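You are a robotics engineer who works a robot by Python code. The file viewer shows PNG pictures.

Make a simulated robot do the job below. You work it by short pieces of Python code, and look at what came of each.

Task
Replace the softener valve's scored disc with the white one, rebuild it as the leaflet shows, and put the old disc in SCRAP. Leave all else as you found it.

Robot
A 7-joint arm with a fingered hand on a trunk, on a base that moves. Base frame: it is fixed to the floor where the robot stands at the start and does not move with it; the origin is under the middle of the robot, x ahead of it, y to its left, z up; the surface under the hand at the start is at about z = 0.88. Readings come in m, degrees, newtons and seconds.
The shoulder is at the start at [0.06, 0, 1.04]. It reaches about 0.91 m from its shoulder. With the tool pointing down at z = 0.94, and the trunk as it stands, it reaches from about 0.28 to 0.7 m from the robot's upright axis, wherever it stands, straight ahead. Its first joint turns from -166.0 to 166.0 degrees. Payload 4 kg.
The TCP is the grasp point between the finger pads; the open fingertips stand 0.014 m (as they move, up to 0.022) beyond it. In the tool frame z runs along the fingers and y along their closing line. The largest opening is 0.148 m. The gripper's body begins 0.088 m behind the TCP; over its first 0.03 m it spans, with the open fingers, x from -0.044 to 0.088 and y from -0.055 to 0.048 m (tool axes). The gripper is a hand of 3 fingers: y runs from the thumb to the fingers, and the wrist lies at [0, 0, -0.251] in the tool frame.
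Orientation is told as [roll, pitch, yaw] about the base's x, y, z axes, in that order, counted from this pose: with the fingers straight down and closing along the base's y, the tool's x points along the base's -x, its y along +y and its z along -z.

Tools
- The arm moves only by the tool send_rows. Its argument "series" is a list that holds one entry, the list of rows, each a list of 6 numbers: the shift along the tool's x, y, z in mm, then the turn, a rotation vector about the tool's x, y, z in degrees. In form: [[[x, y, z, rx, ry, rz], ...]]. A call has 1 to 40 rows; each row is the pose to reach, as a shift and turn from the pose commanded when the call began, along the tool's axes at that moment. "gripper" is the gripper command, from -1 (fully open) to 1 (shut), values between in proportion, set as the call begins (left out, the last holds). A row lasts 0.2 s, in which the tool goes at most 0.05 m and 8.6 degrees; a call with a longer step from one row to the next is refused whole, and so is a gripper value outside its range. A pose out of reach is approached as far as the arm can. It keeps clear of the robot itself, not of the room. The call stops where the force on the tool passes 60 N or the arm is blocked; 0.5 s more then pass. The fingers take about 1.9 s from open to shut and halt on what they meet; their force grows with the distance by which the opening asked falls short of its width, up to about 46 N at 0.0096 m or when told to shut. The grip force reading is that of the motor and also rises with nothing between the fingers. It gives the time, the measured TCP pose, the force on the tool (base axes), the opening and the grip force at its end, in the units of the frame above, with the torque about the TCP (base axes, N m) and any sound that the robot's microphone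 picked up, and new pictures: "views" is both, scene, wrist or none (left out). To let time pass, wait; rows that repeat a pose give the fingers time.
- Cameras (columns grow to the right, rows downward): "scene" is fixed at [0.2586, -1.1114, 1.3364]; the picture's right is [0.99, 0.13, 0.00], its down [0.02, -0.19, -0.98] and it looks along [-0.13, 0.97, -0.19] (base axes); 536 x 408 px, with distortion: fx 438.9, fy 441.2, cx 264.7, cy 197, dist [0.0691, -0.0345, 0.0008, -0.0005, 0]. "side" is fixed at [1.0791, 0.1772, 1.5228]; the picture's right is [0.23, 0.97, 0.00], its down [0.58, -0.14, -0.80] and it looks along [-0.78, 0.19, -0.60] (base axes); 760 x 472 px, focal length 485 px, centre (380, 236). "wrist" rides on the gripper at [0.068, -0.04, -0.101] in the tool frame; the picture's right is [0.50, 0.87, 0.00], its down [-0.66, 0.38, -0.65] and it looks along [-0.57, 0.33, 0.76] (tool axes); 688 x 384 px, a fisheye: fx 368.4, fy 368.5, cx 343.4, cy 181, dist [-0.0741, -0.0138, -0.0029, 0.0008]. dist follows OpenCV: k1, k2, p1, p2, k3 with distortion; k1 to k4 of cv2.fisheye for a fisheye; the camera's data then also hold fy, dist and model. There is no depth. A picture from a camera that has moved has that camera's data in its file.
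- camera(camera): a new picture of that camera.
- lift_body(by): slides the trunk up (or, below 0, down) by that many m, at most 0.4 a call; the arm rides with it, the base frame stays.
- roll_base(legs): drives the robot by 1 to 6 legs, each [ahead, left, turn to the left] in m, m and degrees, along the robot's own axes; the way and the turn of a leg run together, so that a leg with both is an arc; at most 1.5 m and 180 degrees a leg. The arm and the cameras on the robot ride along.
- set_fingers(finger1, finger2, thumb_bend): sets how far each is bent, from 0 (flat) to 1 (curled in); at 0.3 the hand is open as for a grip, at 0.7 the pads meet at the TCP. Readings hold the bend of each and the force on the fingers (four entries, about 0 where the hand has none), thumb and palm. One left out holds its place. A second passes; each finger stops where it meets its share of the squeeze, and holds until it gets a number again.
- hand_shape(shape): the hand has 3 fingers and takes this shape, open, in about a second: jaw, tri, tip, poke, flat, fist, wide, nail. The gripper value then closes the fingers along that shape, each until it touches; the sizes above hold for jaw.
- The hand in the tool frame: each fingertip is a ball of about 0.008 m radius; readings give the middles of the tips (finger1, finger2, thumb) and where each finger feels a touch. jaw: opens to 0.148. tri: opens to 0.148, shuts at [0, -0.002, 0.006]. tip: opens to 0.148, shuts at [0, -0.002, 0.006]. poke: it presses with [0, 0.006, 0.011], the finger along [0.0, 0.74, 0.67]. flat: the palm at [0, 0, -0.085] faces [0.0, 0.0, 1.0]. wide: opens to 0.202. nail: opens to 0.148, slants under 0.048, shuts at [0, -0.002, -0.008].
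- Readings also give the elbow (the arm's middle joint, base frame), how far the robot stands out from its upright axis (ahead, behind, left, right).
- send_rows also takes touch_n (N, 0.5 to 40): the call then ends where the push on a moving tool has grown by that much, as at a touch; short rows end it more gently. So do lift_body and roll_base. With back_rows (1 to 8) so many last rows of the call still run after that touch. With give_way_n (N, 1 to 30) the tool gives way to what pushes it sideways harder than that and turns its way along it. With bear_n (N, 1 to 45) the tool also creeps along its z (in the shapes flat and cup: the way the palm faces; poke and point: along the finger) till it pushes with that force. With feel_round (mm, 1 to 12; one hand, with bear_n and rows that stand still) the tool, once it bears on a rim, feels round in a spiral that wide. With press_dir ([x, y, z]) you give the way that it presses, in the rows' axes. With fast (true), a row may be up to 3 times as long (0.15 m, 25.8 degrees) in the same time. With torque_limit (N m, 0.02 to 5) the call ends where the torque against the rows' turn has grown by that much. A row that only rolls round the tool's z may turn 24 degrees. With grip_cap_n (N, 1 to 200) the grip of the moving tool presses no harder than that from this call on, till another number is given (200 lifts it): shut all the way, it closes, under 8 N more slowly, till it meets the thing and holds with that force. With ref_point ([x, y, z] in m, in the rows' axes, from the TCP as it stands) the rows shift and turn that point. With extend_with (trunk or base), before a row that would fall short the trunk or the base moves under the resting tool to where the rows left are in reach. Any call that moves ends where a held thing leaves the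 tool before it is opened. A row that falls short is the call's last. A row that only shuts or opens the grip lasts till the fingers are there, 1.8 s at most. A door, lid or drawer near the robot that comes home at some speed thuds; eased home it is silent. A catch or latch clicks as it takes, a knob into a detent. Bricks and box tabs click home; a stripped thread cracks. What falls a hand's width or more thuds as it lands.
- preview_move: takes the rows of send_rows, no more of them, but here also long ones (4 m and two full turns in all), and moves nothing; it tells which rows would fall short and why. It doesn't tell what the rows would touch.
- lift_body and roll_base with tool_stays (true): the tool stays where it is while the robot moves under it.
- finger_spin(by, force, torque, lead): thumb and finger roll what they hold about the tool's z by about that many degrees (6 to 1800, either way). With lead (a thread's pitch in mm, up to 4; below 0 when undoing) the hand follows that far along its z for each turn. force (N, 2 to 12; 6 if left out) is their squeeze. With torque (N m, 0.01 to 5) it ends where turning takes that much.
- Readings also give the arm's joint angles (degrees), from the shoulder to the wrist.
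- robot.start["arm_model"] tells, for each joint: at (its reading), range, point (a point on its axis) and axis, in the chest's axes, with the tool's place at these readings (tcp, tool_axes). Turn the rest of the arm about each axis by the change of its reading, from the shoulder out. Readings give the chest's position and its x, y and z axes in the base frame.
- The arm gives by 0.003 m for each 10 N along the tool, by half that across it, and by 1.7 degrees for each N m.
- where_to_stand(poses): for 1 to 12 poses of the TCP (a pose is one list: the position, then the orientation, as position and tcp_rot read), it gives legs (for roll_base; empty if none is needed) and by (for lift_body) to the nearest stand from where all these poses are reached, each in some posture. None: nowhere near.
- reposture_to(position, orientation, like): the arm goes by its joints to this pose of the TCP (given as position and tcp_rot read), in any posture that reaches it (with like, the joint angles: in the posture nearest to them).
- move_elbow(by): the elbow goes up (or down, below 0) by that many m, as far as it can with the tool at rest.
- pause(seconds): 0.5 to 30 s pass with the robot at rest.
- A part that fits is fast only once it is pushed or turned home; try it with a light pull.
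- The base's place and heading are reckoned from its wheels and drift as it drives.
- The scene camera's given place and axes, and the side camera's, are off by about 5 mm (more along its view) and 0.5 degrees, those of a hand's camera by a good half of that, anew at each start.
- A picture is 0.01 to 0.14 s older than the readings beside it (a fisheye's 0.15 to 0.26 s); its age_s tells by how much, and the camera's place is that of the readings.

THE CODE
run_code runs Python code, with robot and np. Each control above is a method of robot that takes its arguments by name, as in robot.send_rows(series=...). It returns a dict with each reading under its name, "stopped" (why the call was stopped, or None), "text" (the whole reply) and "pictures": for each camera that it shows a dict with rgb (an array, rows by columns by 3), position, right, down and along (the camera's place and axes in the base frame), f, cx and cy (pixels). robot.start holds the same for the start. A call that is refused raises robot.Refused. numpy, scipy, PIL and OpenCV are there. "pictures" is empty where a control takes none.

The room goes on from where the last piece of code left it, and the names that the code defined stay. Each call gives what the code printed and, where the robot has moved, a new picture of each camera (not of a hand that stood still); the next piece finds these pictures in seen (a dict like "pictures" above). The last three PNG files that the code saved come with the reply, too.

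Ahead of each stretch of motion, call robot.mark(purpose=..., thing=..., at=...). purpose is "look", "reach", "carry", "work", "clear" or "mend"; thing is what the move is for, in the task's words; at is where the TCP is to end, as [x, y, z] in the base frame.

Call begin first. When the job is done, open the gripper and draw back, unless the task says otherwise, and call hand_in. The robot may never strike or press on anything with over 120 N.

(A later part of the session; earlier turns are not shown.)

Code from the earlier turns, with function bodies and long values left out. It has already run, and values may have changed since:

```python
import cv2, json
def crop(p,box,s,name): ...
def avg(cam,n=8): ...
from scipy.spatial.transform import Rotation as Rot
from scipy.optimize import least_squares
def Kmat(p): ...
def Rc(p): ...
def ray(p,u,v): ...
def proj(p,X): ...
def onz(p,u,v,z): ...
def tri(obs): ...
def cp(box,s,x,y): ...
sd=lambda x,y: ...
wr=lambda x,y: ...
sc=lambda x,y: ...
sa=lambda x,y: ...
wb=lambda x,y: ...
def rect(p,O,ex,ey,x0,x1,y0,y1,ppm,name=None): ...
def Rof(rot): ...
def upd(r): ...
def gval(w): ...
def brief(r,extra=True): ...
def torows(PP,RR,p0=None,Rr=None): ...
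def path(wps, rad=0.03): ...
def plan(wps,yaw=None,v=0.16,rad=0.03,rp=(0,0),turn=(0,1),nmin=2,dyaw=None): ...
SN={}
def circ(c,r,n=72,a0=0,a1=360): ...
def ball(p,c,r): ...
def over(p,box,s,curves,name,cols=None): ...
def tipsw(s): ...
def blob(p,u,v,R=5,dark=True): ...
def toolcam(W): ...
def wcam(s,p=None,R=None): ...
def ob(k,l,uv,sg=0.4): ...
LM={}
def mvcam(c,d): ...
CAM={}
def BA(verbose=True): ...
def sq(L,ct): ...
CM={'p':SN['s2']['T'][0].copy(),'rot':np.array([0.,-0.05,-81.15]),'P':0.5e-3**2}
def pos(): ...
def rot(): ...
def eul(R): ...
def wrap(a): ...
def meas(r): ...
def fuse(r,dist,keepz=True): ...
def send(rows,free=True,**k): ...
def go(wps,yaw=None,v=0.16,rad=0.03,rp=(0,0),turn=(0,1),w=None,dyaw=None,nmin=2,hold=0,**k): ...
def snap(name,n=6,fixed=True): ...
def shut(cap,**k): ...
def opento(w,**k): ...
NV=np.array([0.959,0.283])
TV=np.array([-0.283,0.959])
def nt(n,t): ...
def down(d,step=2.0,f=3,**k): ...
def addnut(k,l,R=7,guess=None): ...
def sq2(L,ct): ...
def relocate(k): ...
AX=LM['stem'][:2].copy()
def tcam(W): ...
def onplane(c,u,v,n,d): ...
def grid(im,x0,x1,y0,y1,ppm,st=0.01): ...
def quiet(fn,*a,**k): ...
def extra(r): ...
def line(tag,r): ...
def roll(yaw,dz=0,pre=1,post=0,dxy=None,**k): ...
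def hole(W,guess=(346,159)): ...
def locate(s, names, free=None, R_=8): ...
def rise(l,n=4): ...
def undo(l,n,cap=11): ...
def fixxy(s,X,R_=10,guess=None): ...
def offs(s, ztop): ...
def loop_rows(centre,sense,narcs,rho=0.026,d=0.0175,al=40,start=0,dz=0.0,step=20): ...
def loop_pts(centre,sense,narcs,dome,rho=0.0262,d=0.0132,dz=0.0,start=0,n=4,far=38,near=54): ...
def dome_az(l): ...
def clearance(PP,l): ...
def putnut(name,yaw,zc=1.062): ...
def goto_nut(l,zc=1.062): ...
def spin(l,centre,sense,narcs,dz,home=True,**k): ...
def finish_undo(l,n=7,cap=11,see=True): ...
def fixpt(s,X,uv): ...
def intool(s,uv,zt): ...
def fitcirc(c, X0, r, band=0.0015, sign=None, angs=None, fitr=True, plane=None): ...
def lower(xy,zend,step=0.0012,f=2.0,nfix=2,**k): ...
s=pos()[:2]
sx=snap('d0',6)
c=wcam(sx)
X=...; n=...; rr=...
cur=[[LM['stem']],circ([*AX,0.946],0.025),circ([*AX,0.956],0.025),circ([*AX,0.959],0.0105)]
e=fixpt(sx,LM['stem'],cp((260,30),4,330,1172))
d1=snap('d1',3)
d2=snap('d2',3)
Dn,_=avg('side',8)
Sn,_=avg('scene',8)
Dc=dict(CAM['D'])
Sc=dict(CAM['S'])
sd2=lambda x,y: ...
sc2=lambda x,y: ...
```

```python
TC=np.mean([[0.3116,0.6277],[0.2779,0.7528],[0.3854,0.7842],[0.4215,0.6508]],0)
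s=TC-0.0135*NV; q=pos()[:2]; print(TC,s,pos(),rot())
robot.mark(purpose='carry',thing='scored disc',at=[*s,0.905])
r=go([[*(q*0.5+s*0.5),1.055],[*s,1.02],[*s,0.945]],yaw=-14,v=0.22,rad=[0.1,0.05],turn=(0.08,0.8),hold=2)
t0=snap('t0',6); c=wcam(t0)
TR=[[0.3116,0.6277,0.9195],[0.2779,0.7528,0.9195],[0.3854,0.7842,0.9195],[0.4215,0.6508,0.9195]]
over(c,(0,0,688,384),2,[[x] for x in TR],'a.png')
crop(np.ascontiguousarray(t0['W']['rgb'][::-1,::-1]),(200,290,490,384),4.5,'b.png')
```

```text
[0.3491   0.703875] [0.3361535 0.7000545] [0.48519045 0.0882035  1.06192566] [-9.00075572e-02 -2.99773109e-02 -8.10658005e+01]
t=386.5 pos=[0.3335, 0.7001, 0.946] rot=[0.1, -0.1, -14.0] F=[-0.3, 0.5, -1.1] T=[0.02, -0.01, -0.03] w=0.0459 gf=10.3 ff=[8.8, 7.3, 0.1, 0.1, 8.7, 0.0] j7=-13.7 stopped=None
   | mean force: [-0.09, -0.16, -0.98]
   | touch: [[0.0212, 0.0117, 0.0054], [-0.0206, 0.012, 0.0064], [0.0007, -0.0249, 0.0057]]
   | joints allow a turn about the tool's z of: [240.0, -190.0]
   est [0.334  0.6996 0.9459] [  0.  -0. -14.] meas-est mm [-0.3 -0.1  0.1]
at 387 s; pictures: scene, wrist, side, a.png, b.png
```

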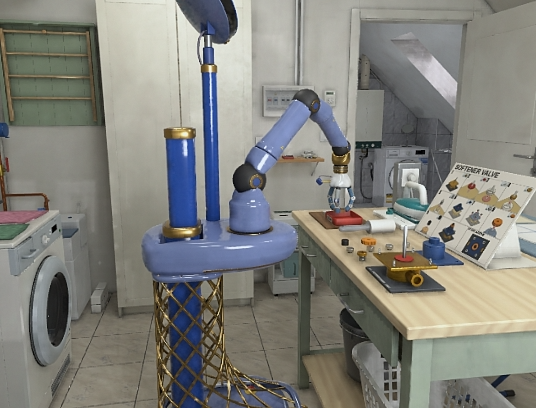

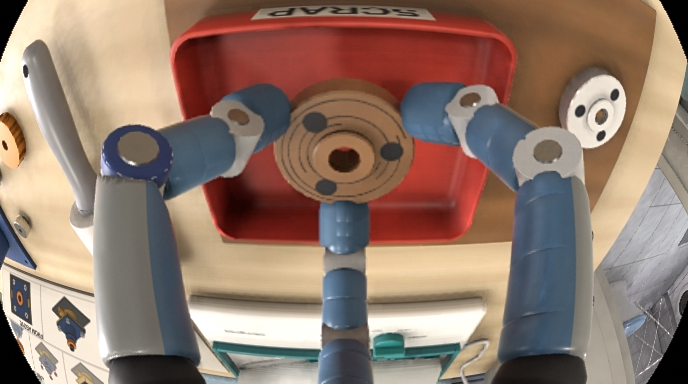

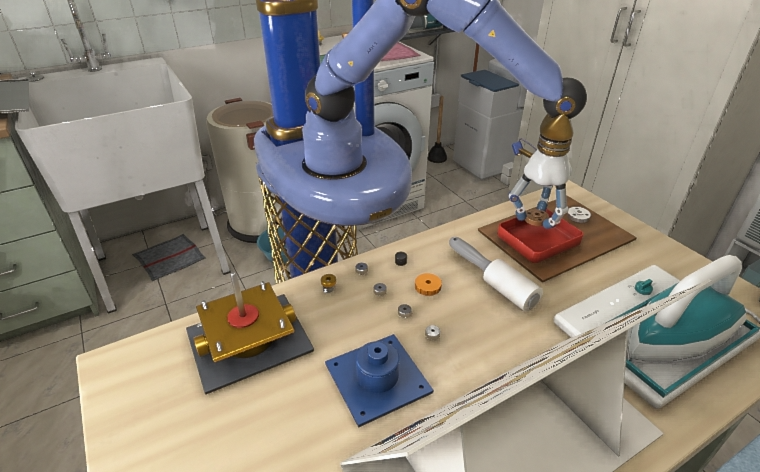

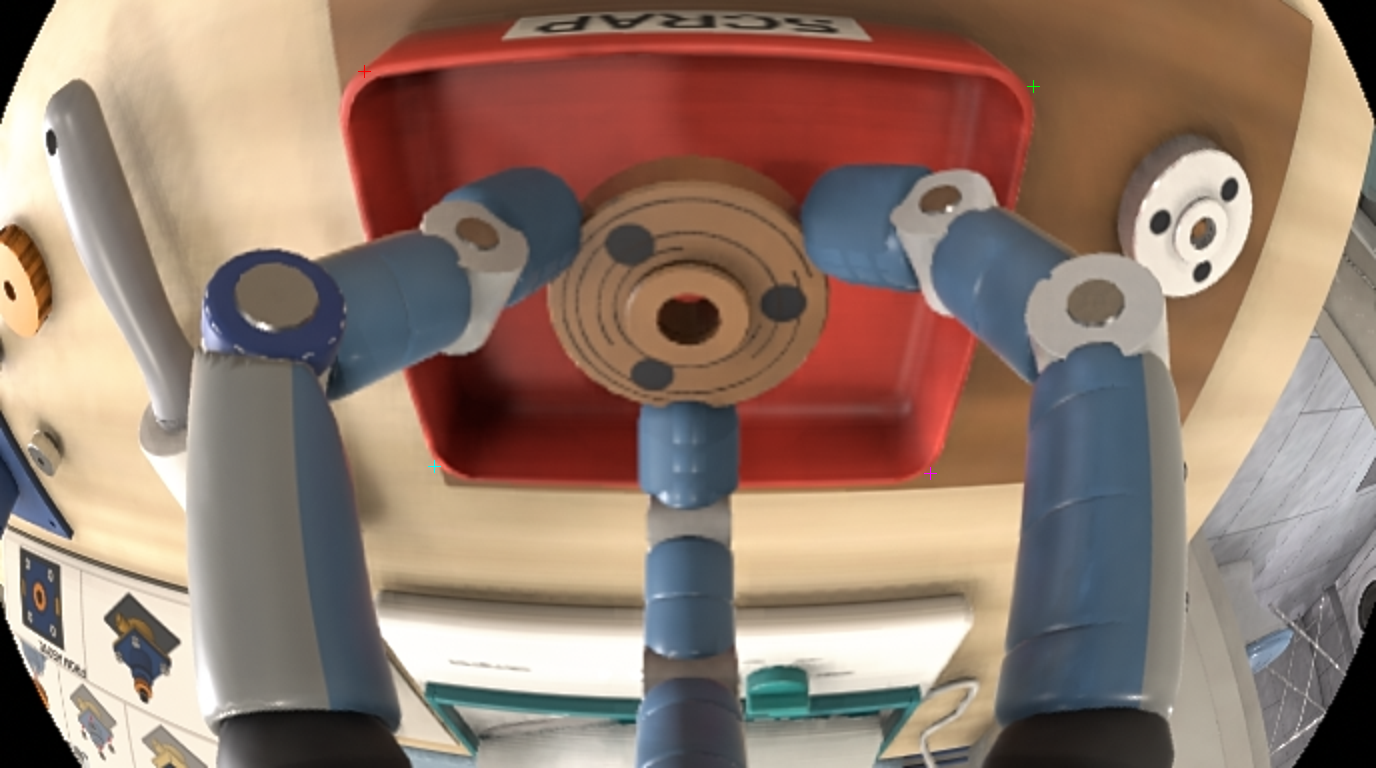

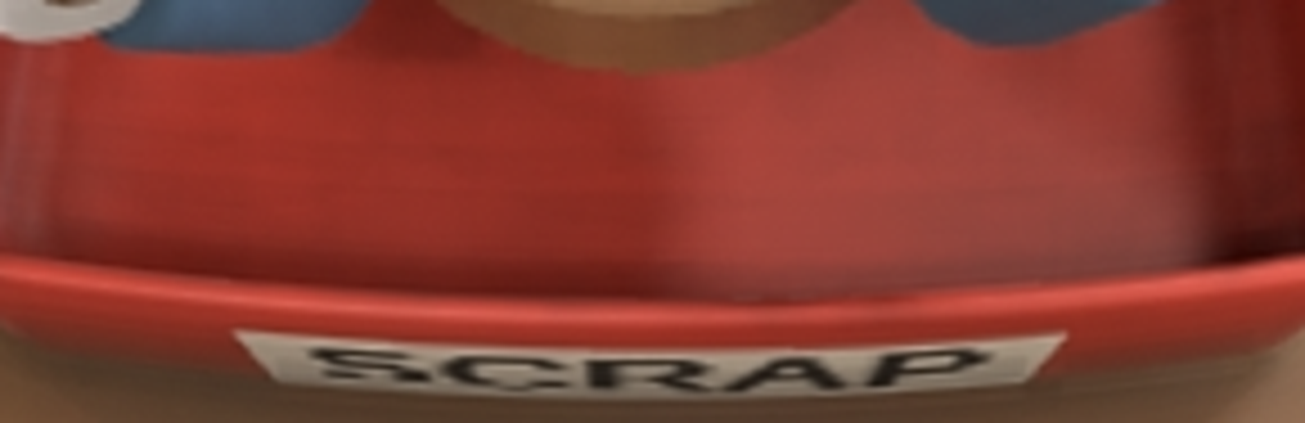

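```python
for nm,uv in [('near',(690,54)),('far',(600,477)),('left',(365,180)),('right',(1020,150))]:
    v=onz(c,uv[0]/2-0.5,uv[1]/2-0.5,0.9195)[:2]-pos()[:2]; print(nm,round(v@NV,4),round(v@TV,4))
s=pos()[:2]+0.001*NV
r=go([[*s,0.913]],v=0.06,touch_n=3)
if not r['stopped']: r=down(0.014,step=1.4,f=2.5)
t1=snap('t1',3)
print(r['touch'] if 'touch' in r else None)
```

```text
near -0.0399 -0.0003
far 0.0725 -0.0248
left -0.0179 -0.0673
right -0.0243 0.0664
t=388.3 pos=[0.3341, 0.7009, 0.912] rot=[0.1, -0.1, -14.0] F=[-0.6, -0.5, -1.7] T=[0.0, 0.02, 0.04] w=0.0459 gf=9.9 ff=[8.9, 7.4, 0.1, 0.0, 8.7, 0.0] j7=-11.7 stopped=None
   | touch: [[0.0208, 0.0123, 0.0048], [-0.0211, 0.0123, 0.0061], [0.0009, -0.0252, 0.0054]]
   | joints allow a turn about the tool's z of: [240.0, -190.0]
   est [0.3347 0.7002 0.913 ] [  0.  -0. -14.] meas-est mm [-0.3  0.3  0. ]
t=390.2 pos=[0.3333, 0.7, 0.907] rot=[0.1, -0.1, -14.0] F=[0.2, 1.0, -0.5] T=[0.01, 0.01, 0.01] w=0.0459 gf=9.4 ff=[8.9, 7.3, 0.1, 0.0, 8.6, 0.0] j7=-11.5 stopped=stopped in row 7: the force on the tool changed by as much as was asked; the commanded pose now lies on the row's line, as far along as the tool got
   | touch: [[0.021, 0.0123, 0.0051], [-0.021, 0.0122, 0.0058], [0.0015, -0.0242, 0.005]]
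   | joints allow a turn about the tool's z of: [240.0, -190.0]
   | stopped in row 7: the force on the tool changed by as much as was asked; the commanded pose now lies on the row's line, as far along as the tool got
   est [0.3347 0.7002 0.9071] [  0.  -0. -14.] meas-est mm [-0.7 -0.4  0. ]
[[0.021, 0.0123, 0.0051], [-0.021, 0.0122, 0.0058], [0.0015, -0.0242, 0.005]]
at 390 s; pictures: scene, wrist, side
```

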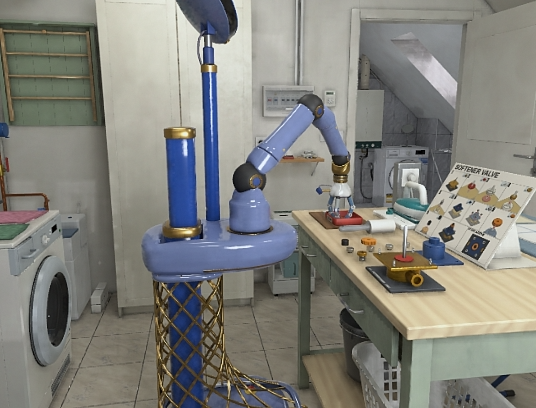

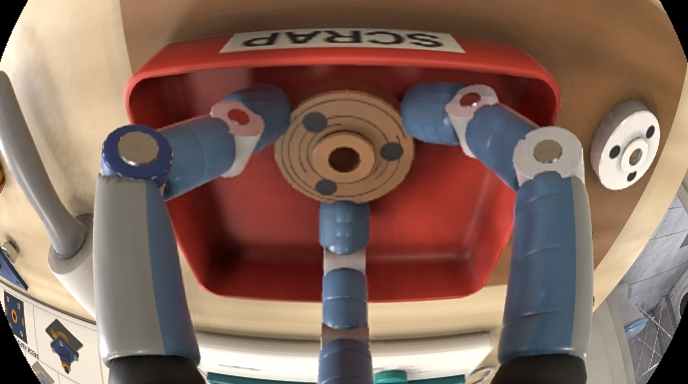

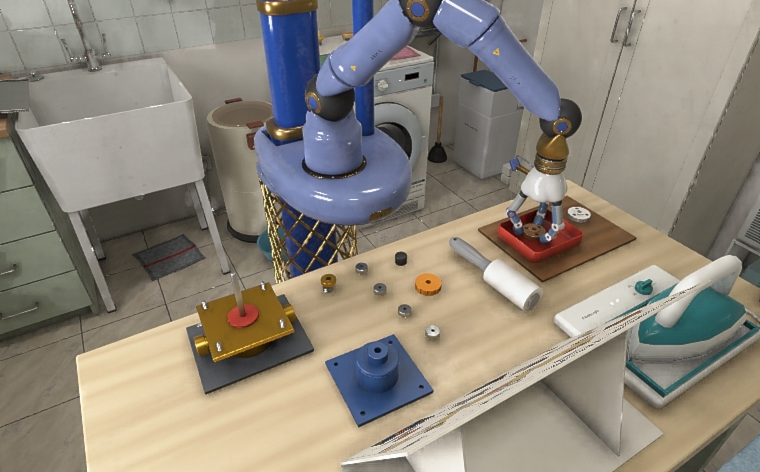

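```python
robot.mark(purpose='clear',thing='scored disc',at=pos().round(4).tolist())
r=opento(0.057)
t2=snap('t2',4)
c0=wcam(t0); c1=wcam(t2)
dots=[]
for g0,g1,gd in [((614,94),(650,132),cp((562,200),20,300,170)),((579.5,110),(614,153),cp((562,200),20,247,293)),((600.5,135),(631,176),cp((562,200),20,497,293))]:
    a_=blob(t0['W'],*g0,7); b_=blob(t2['W'],*g1,7)
    X,e=tri([(c0,*a_),(c1,*b_),(Dc,*gd)]); print(X,e); dots.append(X)
dots=np.array(dots); WD=dots.mean(0); print(WD,[round(np.degrees(np.arctan2(*(d-WD)[1::-1])),1) for d in dots],np.linalg.norm(dots-WD,axis=1))
crop(t2['W'],(580,90,680,200),8,'a.png')
```

```text
t=391.4 pos=[0.3353, 0.7002, 0.907] rot=[0.1, -0.1, -14.0] F=[0.7, 0.3, 0.9] T=[0.0, 0.0, 0.03] w=0.0558 gf=0.1 ff=[0.2, 0.4, 0.0, 0.1, 0.1, 0.1] j7=-11.6 stopped=None
   | mean force: [-0.09, -0.04, 0.5]
   | touch: [-, [-0.0276, 0.0213, 0.015], -]
   | joints allow a turn about the tool's z of: [240.0, -190.0]
   est [0.3347 0.7002 0.9071] [  0.  -0. -14.] meas-est mm [ 0.4 -0.6  0.3]
[0.2761 0.8413 0.9008] [[0.3, -0.1], [0.0, 0.4], [-0.0, 0.1]]
[0.2967 0.8219 0.9004] [[0.6, -0.1], [-0.3, 0.5], [-0.0, 0.0]]
[0.3038 0.8495 0.9007] [[0.3, 0.0], [-0.2, 0.2], [-0.0, 0.0]]
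[0.2922     0.83756667 0.90063333] [np.float64(166.9), np.float64(-74.0), np.float64(45.8)] [0.01652802 0.01630181 0.01664238]
at 391 s; pictures: scene, wrist, side, a.png
```

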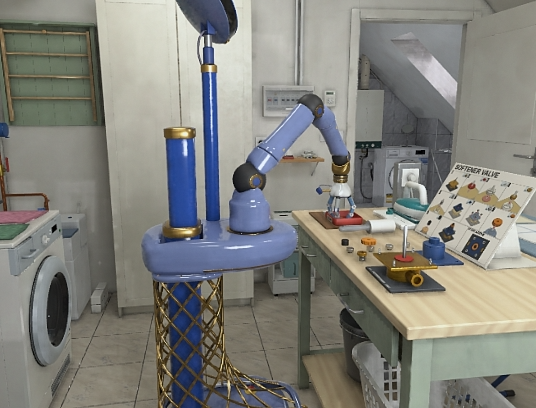

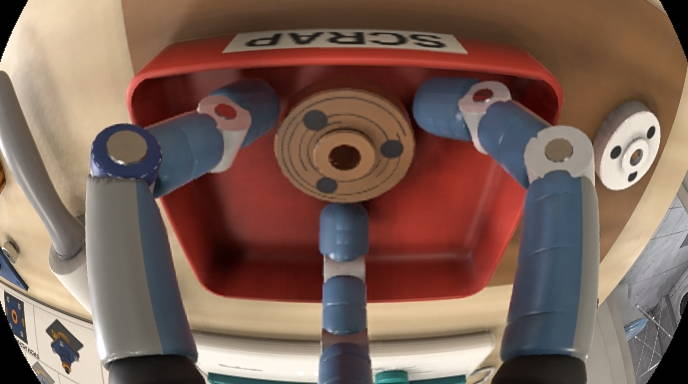

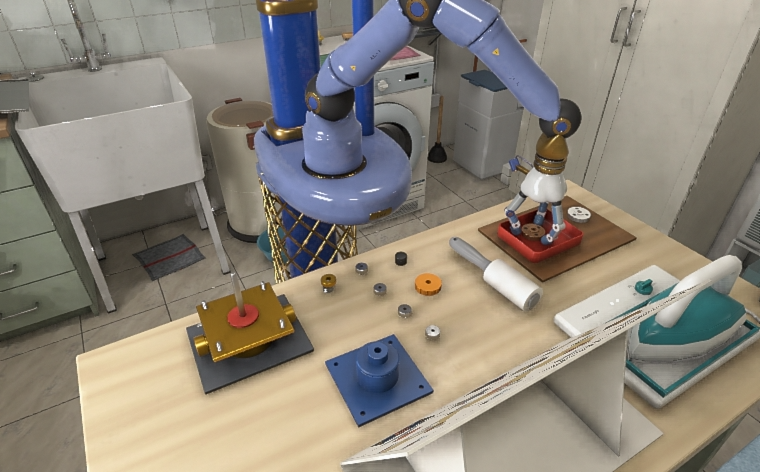

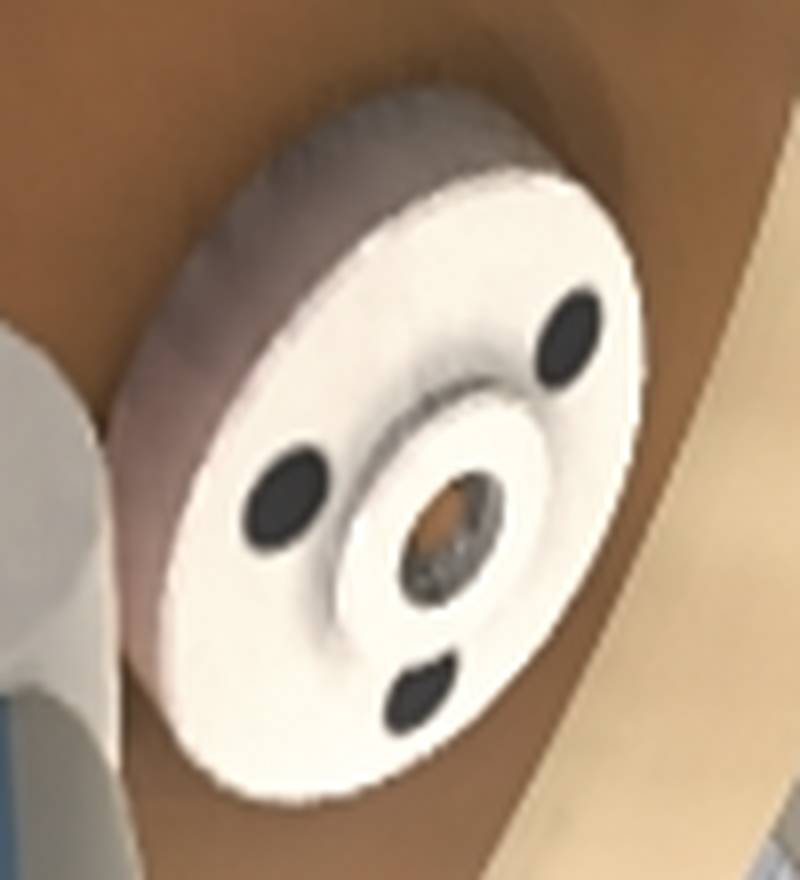

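```python
s=pos()[:2]; q=WD[:2]
robot.mark(purpose='reach',thing='white disc',at=[*q,0.9055])
r=go([[*s,0.972],[*q,0.972],[*q,0.935]],yaw=-81,v=0.13,rad=[0.03,0.025],turn=(0.25,0.9),hold=2)
sx=snap('e0',6); c=wcam(sx)
d_=[]
for d in dots:
    g=proj(c,d)[0]; d_.append(onz(c,*blob(sx['W'],*g,11),0.9005))
W2=np.mean(d_,0); print(W2,(W2-WD)*1e3,np.linalg.norm(np.array(d_)-W2,axis=1))
over(c,(230,0,460,230),4,[circ(W2,0.025),circ(W2-[0,0,0.0105],0.025),circ(W2+[0,0,0.003],0.0055)],'a.png');
```

```text
t=395.3 pos=[0.2902, 0.8366, 0.9323] rot=[0.0, 0.0, -80.8] F=[1.0, -0.7, 0.2] T=[0.0, -0.02, -0.05] w=0.0571 gf=0.1 ff=[0.1, 0.0, 0.0, 0.0, 0.0, 0.0] j7=56.6 stopped=None
   | mean force: [-0.04, 0.24, -0.03]
   | joints allow a turn about the tool's z of: [140.0, -250.0]
   est [0.2913 0.837  0.9342] [ -0.    0.  -80.9] meas-est mm [-0.7 -0.4 -0.6]
[0.29189171 0.8387103  0.9005    ] [-0.30829369  1.14363248 -0.13333333] [0.01638924 0.01641404 0.0164555 ]
at 395 s; pictures: scene, wrist, side, a.png
```

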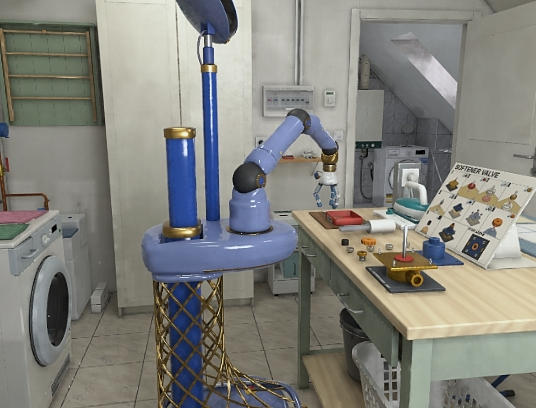

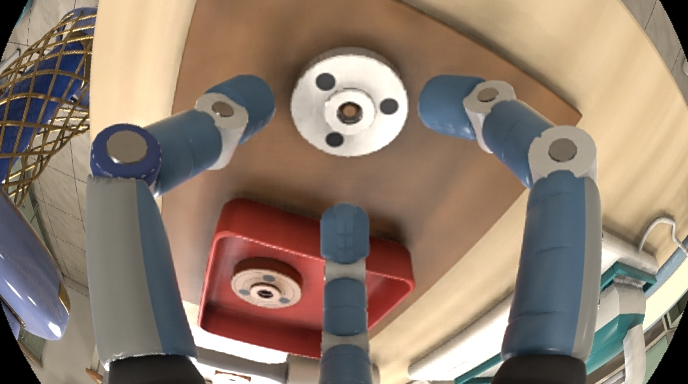

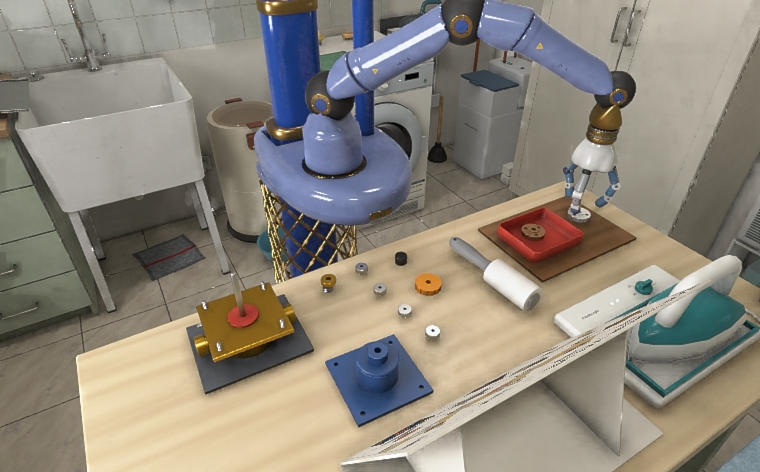

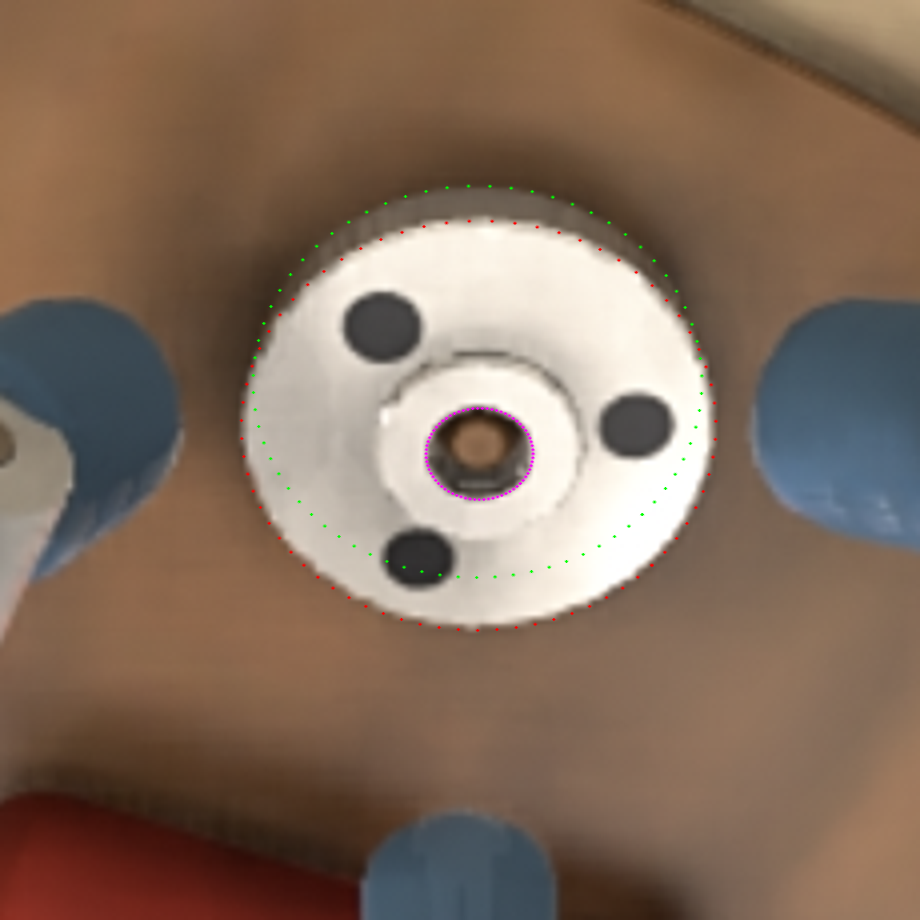

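```python
q=W2[:2]
r=go([[*q,0.911]],v=0.05,w=0.064)
r=down(0.011,step=1.1,f=2)
r=shut(10); print(r['fingertips'])
e1=snap('e1',3)
crop(e1['W'],(230,30,460,260),4,'a.png')
```

```text
t=396.5 pos=[0.2916, 0.8382, 0.9115] rot=[0.0, 0.0, -80.8] F=[-0.7, 0.5, -0.3] T=[0.0, 0.01, 0.02] w=0.0628 gf=0.0 ff=[0.0, 0.0, 0.0, 0.0, 0.0, 0.0] j7=56.7 stopped=None
   | joints allow a turn about the tool's z of: [140.0, -250.0]
   est [0.2918 0.8388 0.9115] [ -0.    0.  -80.9] meas-est mm [-0.1  0.1  0.7]
t=399.0 pos=[0.2915, 0.8403, 0.9032] rot=[0.1, -0.1, -80.8] F=[-0.3, -0.1, 1.8] T=[-0.06, -0.04, 0.02] w=0.0628 gf=0.0 ff=[0.0, 2.0, 0.0, 0.0, 0.0, 0.0] j7=56.8 stopped=stopped in row 10: the force on the tool changed by as much as was asked; the commanded pose now lies on the row's line, as far along as the tool got
   | touch: [-, [-0.0344, 0.019, 0.0155], -]
   | joints allow a turn about the tool's z of: [140.0, -250.0]
   | stopped in row 10: the force on the tool changed by as much as was asked; the commanded pose now lies on the row's line, as far along as the tool got
   est [0.2918 0.8388 0.9038] [ -0.    0.  -80.9] meas-est mm [0.2 1.1 0. ]
t=400.3 pos=[0.2912, 0.8398, 0.9034] rot=[0.0, -0.1, -80.8] F=[-1.6, -0.9, 0.4] T=[0.02, -0.02, -0.01] w=0.0423 gf=10.4 ff=[3.9, 5.8, 0.1, 0.1, 6.3, 0.0] j7=56.7 stopped=None
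   | mean force: [-0.1, -0.27, 1.99]
   | touch: [[0.021, 0.0127, 0.0059], [-0.0226, 0.014, 0.0075], [0.0015, -0.0221, 0.0069]]
   | joints allow a turn about the tool's z of: [140.0, -250.0]
   est [0.2918 0.8388 0.9038] [ -0.    0.  -80.9] meas-est mm [-0.1  0.6  0.2]
[[0.0261, 0.0167, 0.0065], [-0.0271, 0.0161, 0.0062], [0.0, -0.0291, 0.0058]]
at 400 s; pictures: scene, wrist, side, a.png
```

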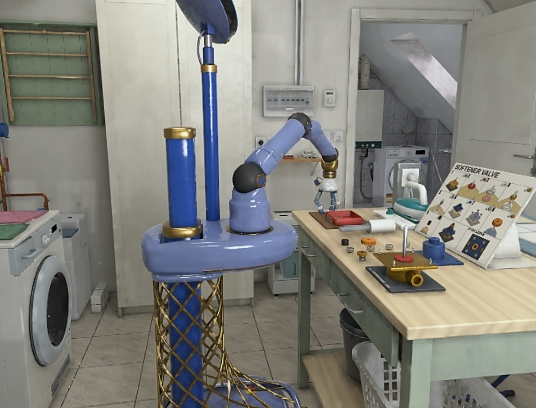

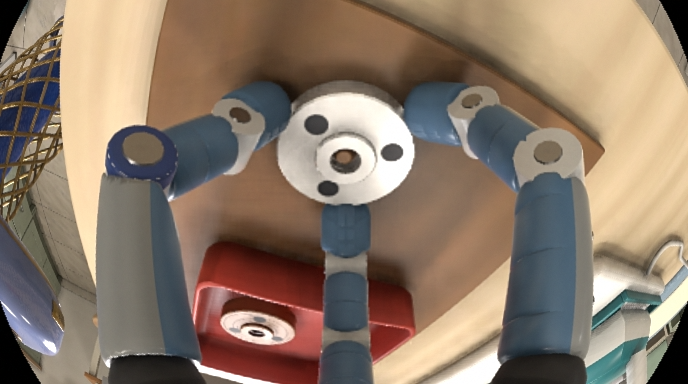

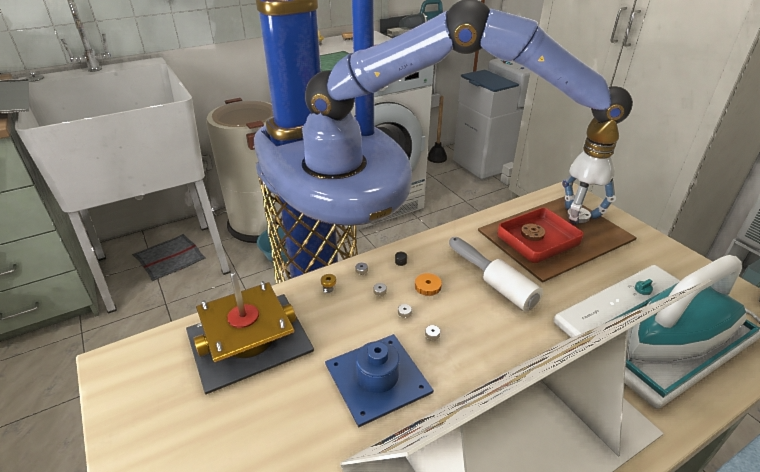

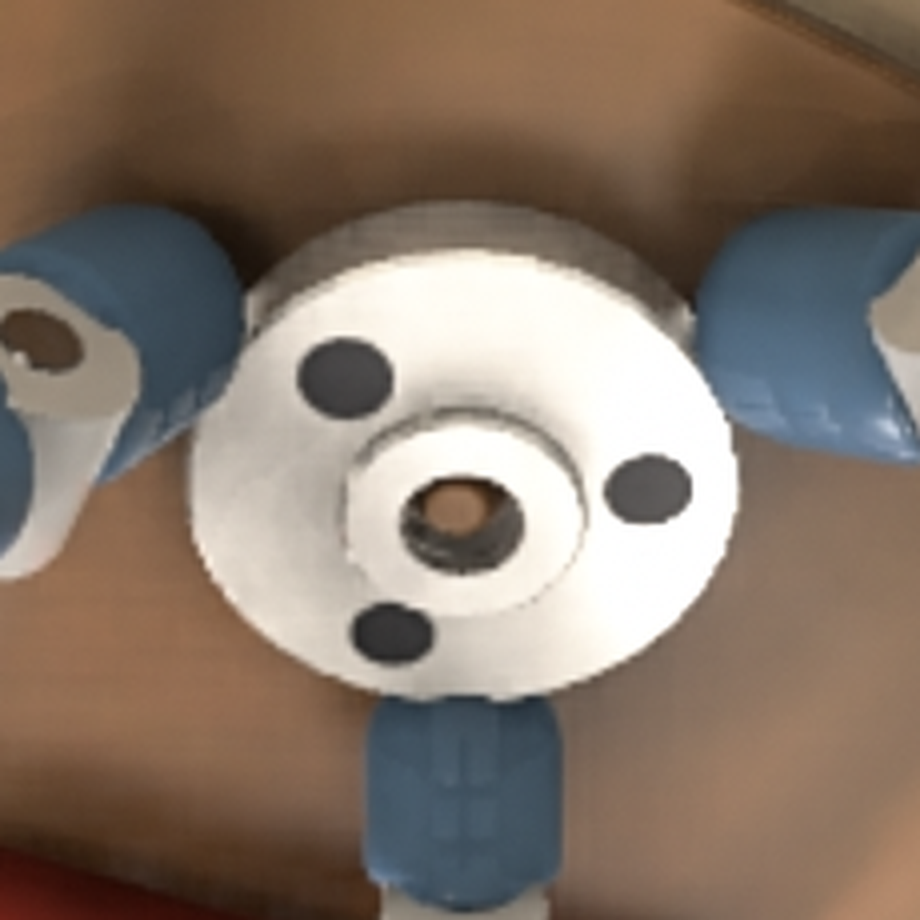

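```python
robot.mark(purpose='carry',thing='white disc',at=[*AX,0.961])
r=send([[0,0,-z,0,0,0] for z in (1,2.5,5,8,12,17,22,27,32,37,42)],touch_n=8)
e2=snap('e2',4); crop(e2['W'],(230,0,460,230),4,'a.png')
def discpose(s):
    # three port dots + bore in the tool frame
    ct=tcam(s['W']); g=[cp((230,30),4,*x) for x in [(345,377),(648,488),(392,632)]]
    uv=np.array([blob(s['W'],*x,15) for x in g]); a0=np.radians([0,120,240])
    def pts(x):
        R=Rot.from_rotvec([x[3],x[4],0]).as_matrix(); return x[:3]+(R@np.stack([0.01645*np.cos(x[5]+a0*x_s),0.01645*np.sin(x[5]+a0*x_s),0*a0])).T
    best=None
    for x_s in (1,-1):
        for a in np.radians(np.arange(0,360,60)):
            o=least_squares(lambda x:np.r_[((proj(ct,pts(x))-uv)/0.15).ravel(),x[3:5]/0.05],[0,0,0.004,0,0,a],x_scale=[1e-3]*3+[0.01]*3)
            if best is None or o.cost<best.cost: best=o
    return (best.x[:3]*1e3).round(2),np.degrees(best.x[3:5]).round(1),round(best.cost,2)
print(discpose(e1),discpose(e2))
```

```text
t=402.9 pos=[0.2924, 0.8387, 0.9453] rot=[0.0, 0.0, -80.8] F=[0.0, 0.3, -0.7] T=[0.04, -0.03, -0.03] w=0.0427 gf=10.5 ff=[8.5, 9.6, 0.1, 0.1, 9.8, 0.0] j7=56.4 stopped=None
   | touch: [[0.0216, 0.0138, 0.0059], [-0.0219, 0.0133, 0.0058], [0.0018, -0.023, 0.0064]]
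   | joints allow a turn about the tool's z of: [140.0, -250.0]
   est [0.2921 0.8389 0.9458] [ -0.    0.  -80.9] meas-est mm [ 0.6  0.1 -0.1]
(array([-0.65,  0.02,  3.09]), array([ 0.2, -0.5]), np.float64(0.02)) (array([-0.5 ,  1.28,  2.78]), array([-0.4, -0.7]), np.float64(0.04))
at 403 s; pictures: scene, wrist, side, a.png
```

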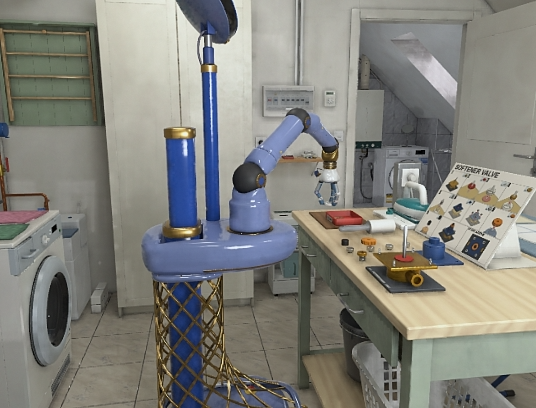

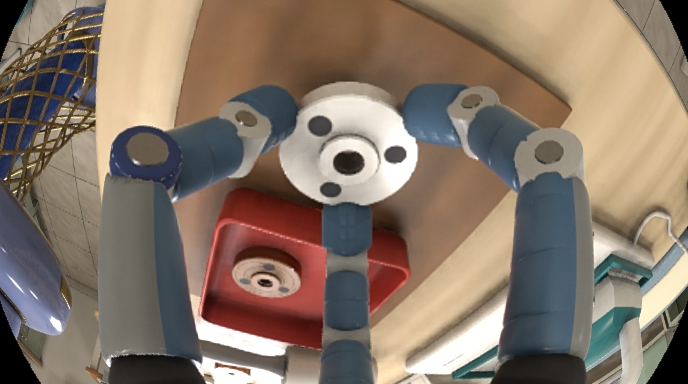

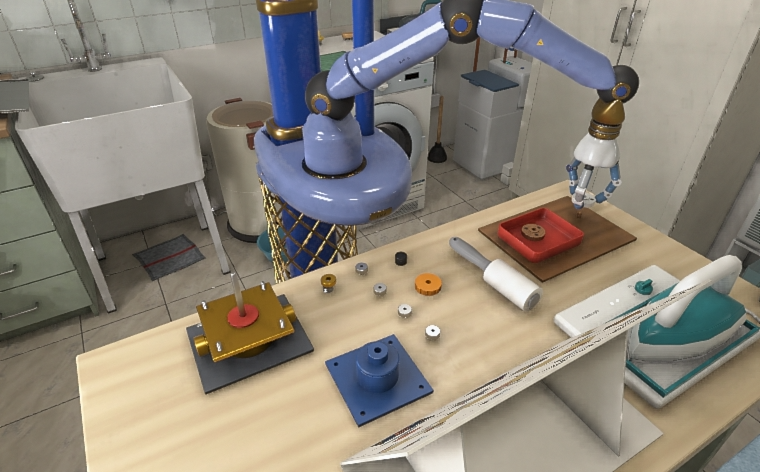

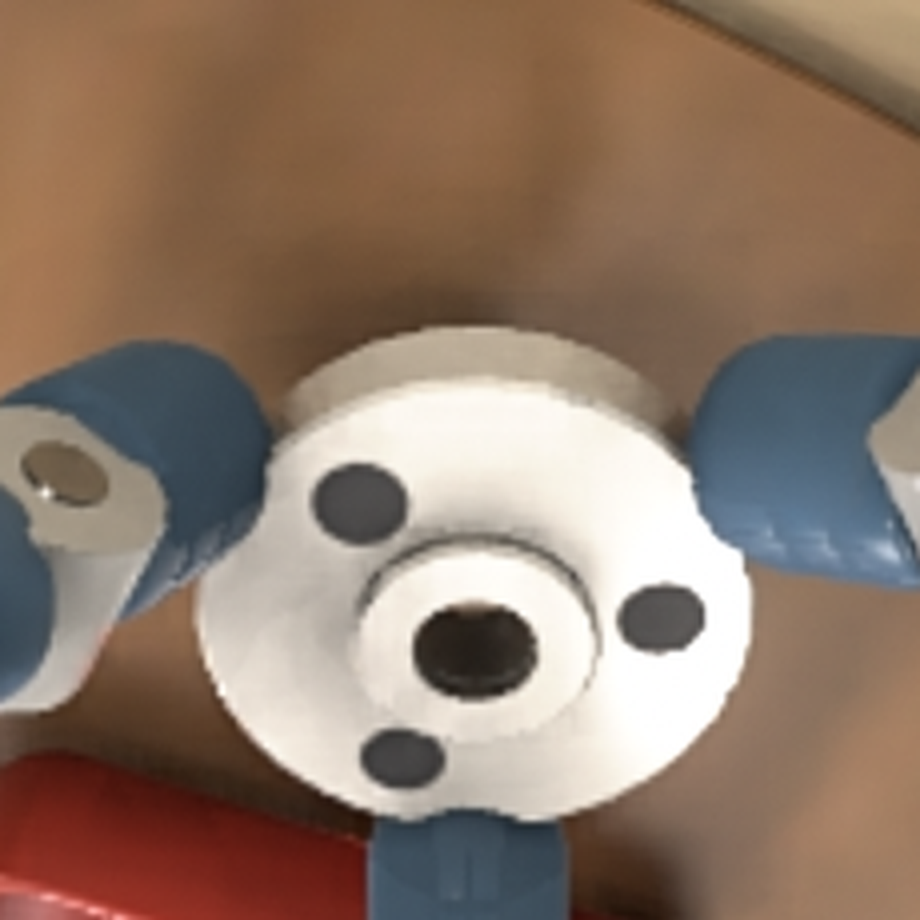

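```python
s=pos()[:2]; off=(Rof(rot())@np.array([-0.0005,0.0013,0]))[:2]; q=AX-off
r=go([[*s,1.0],[*(q*0.45+s*0.55),1.07],[*q,1.078],[*q,1.060]],yaw=-81,v=0.22,rad=[0.04,0.1,0.015],hold=2)
sx=snap('e3',6); c=wcam(sx); dp=discpose(sx); print(dp)
STUD={l:np.array([*LM[l][:2],0.9575]) for l in('FL','FR','NL','NR')}
def stemlines(z0=0.946,z1=1.031):
    return [np.array([[*(AX+sg*0.005*lat),z] for z in np.linspace(z0,z1,25)]) for sg in(1,-1)]
lat=np.array(c['right'][:2])
over(c,(220,0,480,220),5,[circ([*AX,0.946],0.025),*stemlines(),[STUD['FL']],[STUD['NR']]],'a.png')
crop(sx['S'],(370,190,450,280),11,'c.png')
```

```text
t=408.6 pos=[0.4846, 0.0894, 1.0574] rot=[0.0, 0.0, -80.8] F=[0.6, -0.9, -1.2] T=[-0.03, -0.03, 0.02] w=0.0426 gf=10.0 ff=[9.4, 10.6, 0.1, 0.1, 7.9, 0.1] j7=-41.0 stopped=None
   | mean force: [0.12, -0.09, -1.21]
   | touch: [[0.0215, 0.0136, 0.0046], [-0.022, 0.0142, 0.0064], [-0.0003, -0.0215, 0.007]]
   | joints allow a turn about the tool's z of: [240.0, -170.0]
   est [0.4853 0.0888 1.0582] [ -0.    0.  -80.9] meas-est mm [ 0.2  0.  -0.2]
(array([-0.79,  2.55,  3.14]), array([-0.6, -1.4]), np.float64(0.15))
at 409 s; pictures: scene, wrist, side, a.png, c.png
```

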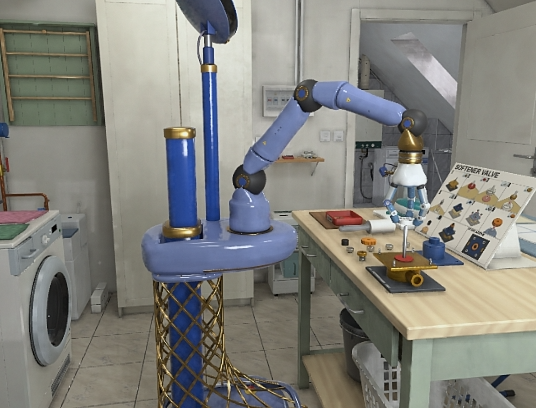

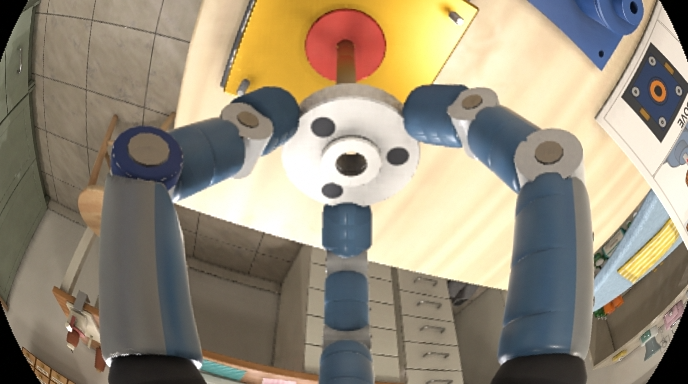

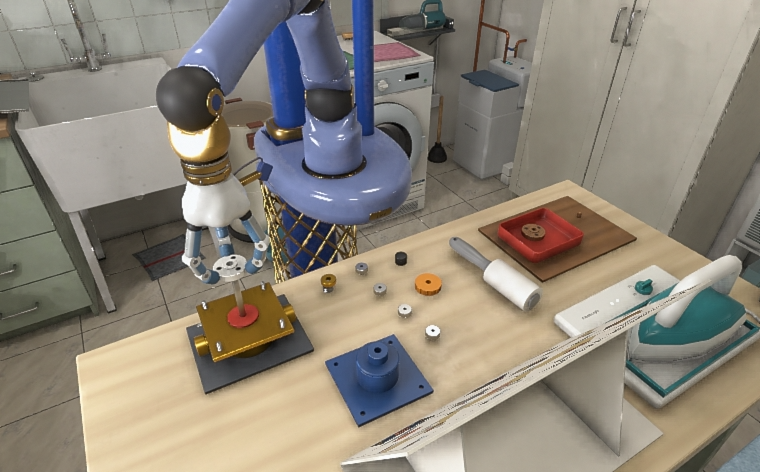

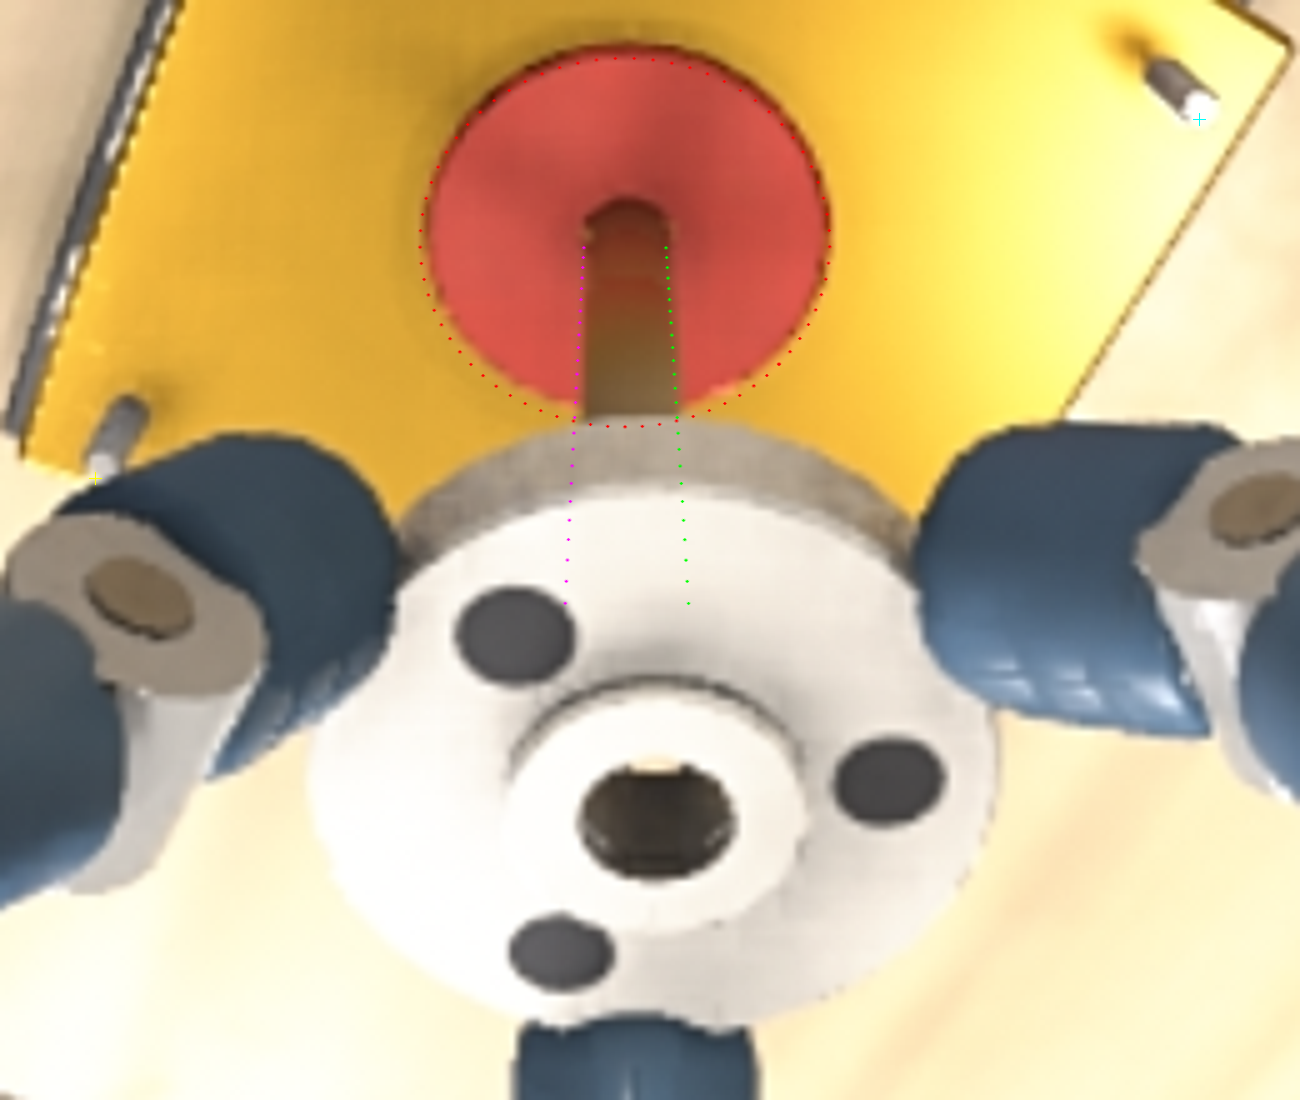

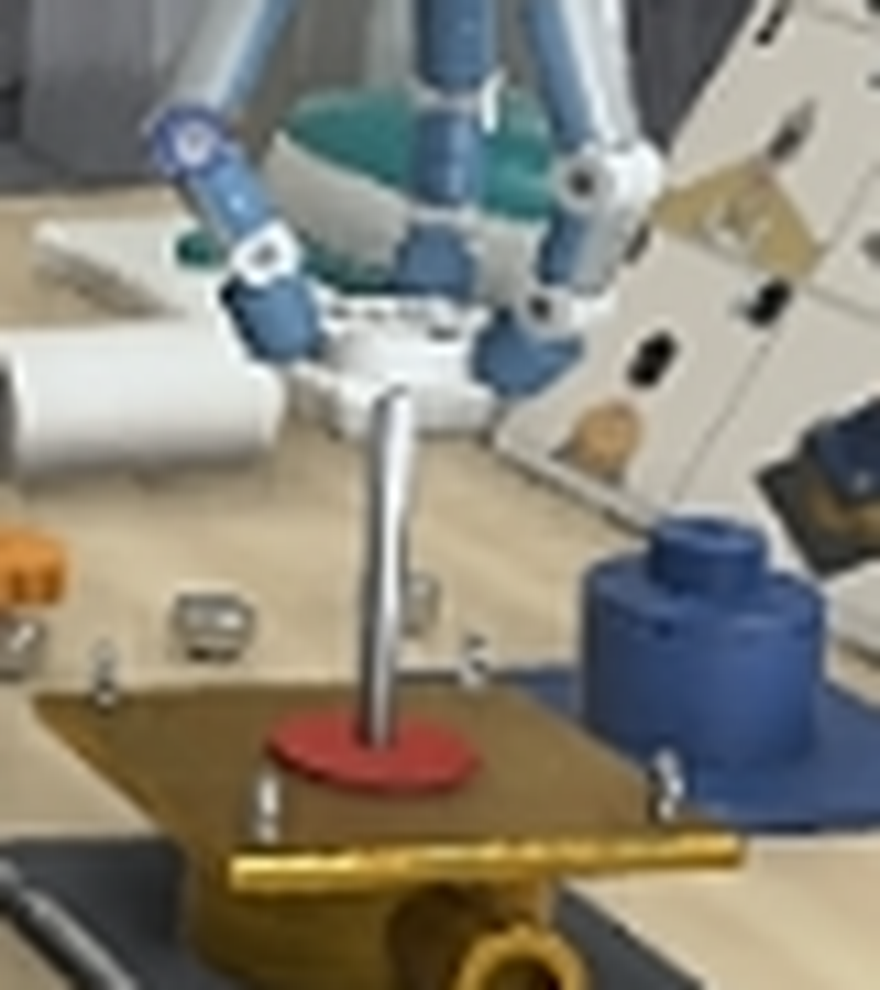

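```python
def shift_vs(ref,s,z=0.941,half=0.075,masks=True):
    # apparent shift of the flange plane (base xy) between a reference snap and snap s
    ims=[]
    for k in (ref,s):
        im=rect(wcam(k),[*AX,z],[1,0,0],[0,1,0],-0.1,0.1,-0.1,0.1,3000); ims.append(cv2.GaussianBlur(im.astype(np.float32),(0,0),1.5))
    out=[]
    for P_ in (LM['cFL'],LM['cNR']):
        u,v=int((P_[0]-AX[0]+0.1)*3000),int((0.1-(P_[1]-AX[1]))*3000); h=22; m=14
        T=ims[0][v-h:v+h,u-h:u+h]; I=ims[1][v-h-m:v+h+m,u-h-m:u+h+m]
        R_=cv2.matchTemplate(I,T,cv2.TM_CCOEFF_NORMED); j=np.unravel_index(R_.argmax(),R_.shape)
        out.append([(j[1]-m)/3,-(j[0]-m)/3,R_.max()])
    return np.round(out,2)
for k in ('d2','q6','p3','q3'): print(k,SN[k]['pos'].round(4),shift_vs(SN[k],sx).tolist())
c=wcam(sx)
for l,uv,z in [('cFL',(1291,47),0.941),('cNR',(22,458),0.941),('FL',(1200,104),0.9575),('NR',(103,465),0.9575)]:
    print(l,((onz(c,*cp((220,0),5,*uv),z)-LM[l])[:2]*1e3).round(2))
for k in ('d2','q6','p3','q3','e3'):
    X,rr,n=fitcirc(wcam(SN[k]),[*AX,0.946 if k in('d2','q3','e3') else 0.9562],0.025,angs=np.r_[np.arange(0,250,5)],fitr=True); print(k,((X[:2]-AX)*1e3).round(2),round(rr,4))
```

```text
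d2 [0.4852 0.0882 1.0619] [[-1.67, 0.0, 0.99], [4.33, -2.33, 0.74]]
q6 [0.4853 0.088  1.0596] [[-0.67, 1.0, 0.97], [0.67, 1.67, 0.99]]
p3 [0.4853 0.0884 1.062 ] [[-0.33, 1.33, 1.0], [0.0, 2.67, 0.99]]
q3 [0.4853 0.0882 1.0597] [[-0.67, 0.67, 1.0], [0.33, 2.0, 0.99]]
cFL [-1.3  -0.42]
cNR [0.32 2.43]
FL [-1.34  1.46]
NR [-0.2   2.21]
d2 [-0.22  1.39] 0.025
q6 [-1.03 -0.58] 0.0247
p3 [ 0.08 -0.65] 0.0248
q3 [-1.03  0.38] 0.0251
e3 [-0.9   1.82] 0.0248
at 409 s; pictures: none, as the robot has not moved
```

```python
CM['p'][:2]+=np.array([0.0003,-0.001]); CM['P']=0.0005**2
def thread(xy,zs,f=4,**k):
    p0=pos(); PP=[[*xy,z] for z in zs]; Pk=CM['P']
    r=send(torows(PP,[Rof([0,0,rot()[2]])]*len(PP)),touch_n=f,**k)
    if r['stopped']: CM['p'][:2]=xy; CM['P']=Pk
    return r
def ramp(z0,zentry,zend,fast=0.005):
    zs=[z0-0.001]; 
    while zs[-1]>zend:
        z=zs[-1]
        st=0.002 if z>zentry-0.005 else (fast if z>zend+0.012 else 0.0025 if z>zend+0.007 else 0.0013)
        zs.append(max(z-st,zend))
    return zs
q=AX-(Rof(rot())@np.r_[dp[0][:2]/1000,0])[:2]; print(q,pos())
robot.mark(purpose='carry',thing='white disc',at=[*q,0.96])
zs=ramp(pos()[2],1.049,0.9565); print(len(zs))
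r=thread(q,zs,4)
e4=snap('e4',4); crop(e4['W'],(230,30,460,260),4,'a.png'); crop(e4['S'],(370,200,450,290),11,'c.png')
```

```text
[0.48259614 0.08873396] [0.48556102 0.08780401 1.0582135 ]
31
t=415.2 pos=[0.4824, 0.0889, 0.96] rot=[0.0, -0.1, -80.8] F=[-0.4, 0.0, 1.2] T=[-0.06, 0.03, 0.0] w=0.042 gf=10.2 ff=[10.1, 10.7, 0.1, 0.0, 6.7, 0.0] j7=-42.3 stopped=stopped in row 30: the force on the tool changed by as much as was asked; the commanded pose now lies on the row's line, as far along as the tool got
   | touch: [[0.0209, 0.0147, 0.0042], [-0.0221, 0.0142, 0.0056], [0.0006, -0.0207, 0.0056]]
   | joints allow a turn about the tool's z of: [250.0, -170.0]
   | stopped in row 30: the force on the tool changed by as much as was asked; the commanded pose now lies on the row's line, as far along as the tool got
   est [0.4828 0.0892 0.9606] [ -0.    0.  -80.9] meas-est mm [0. 0. 0.]
at 415 s; pictures: scene, wrist, side, a.png, c.png
```

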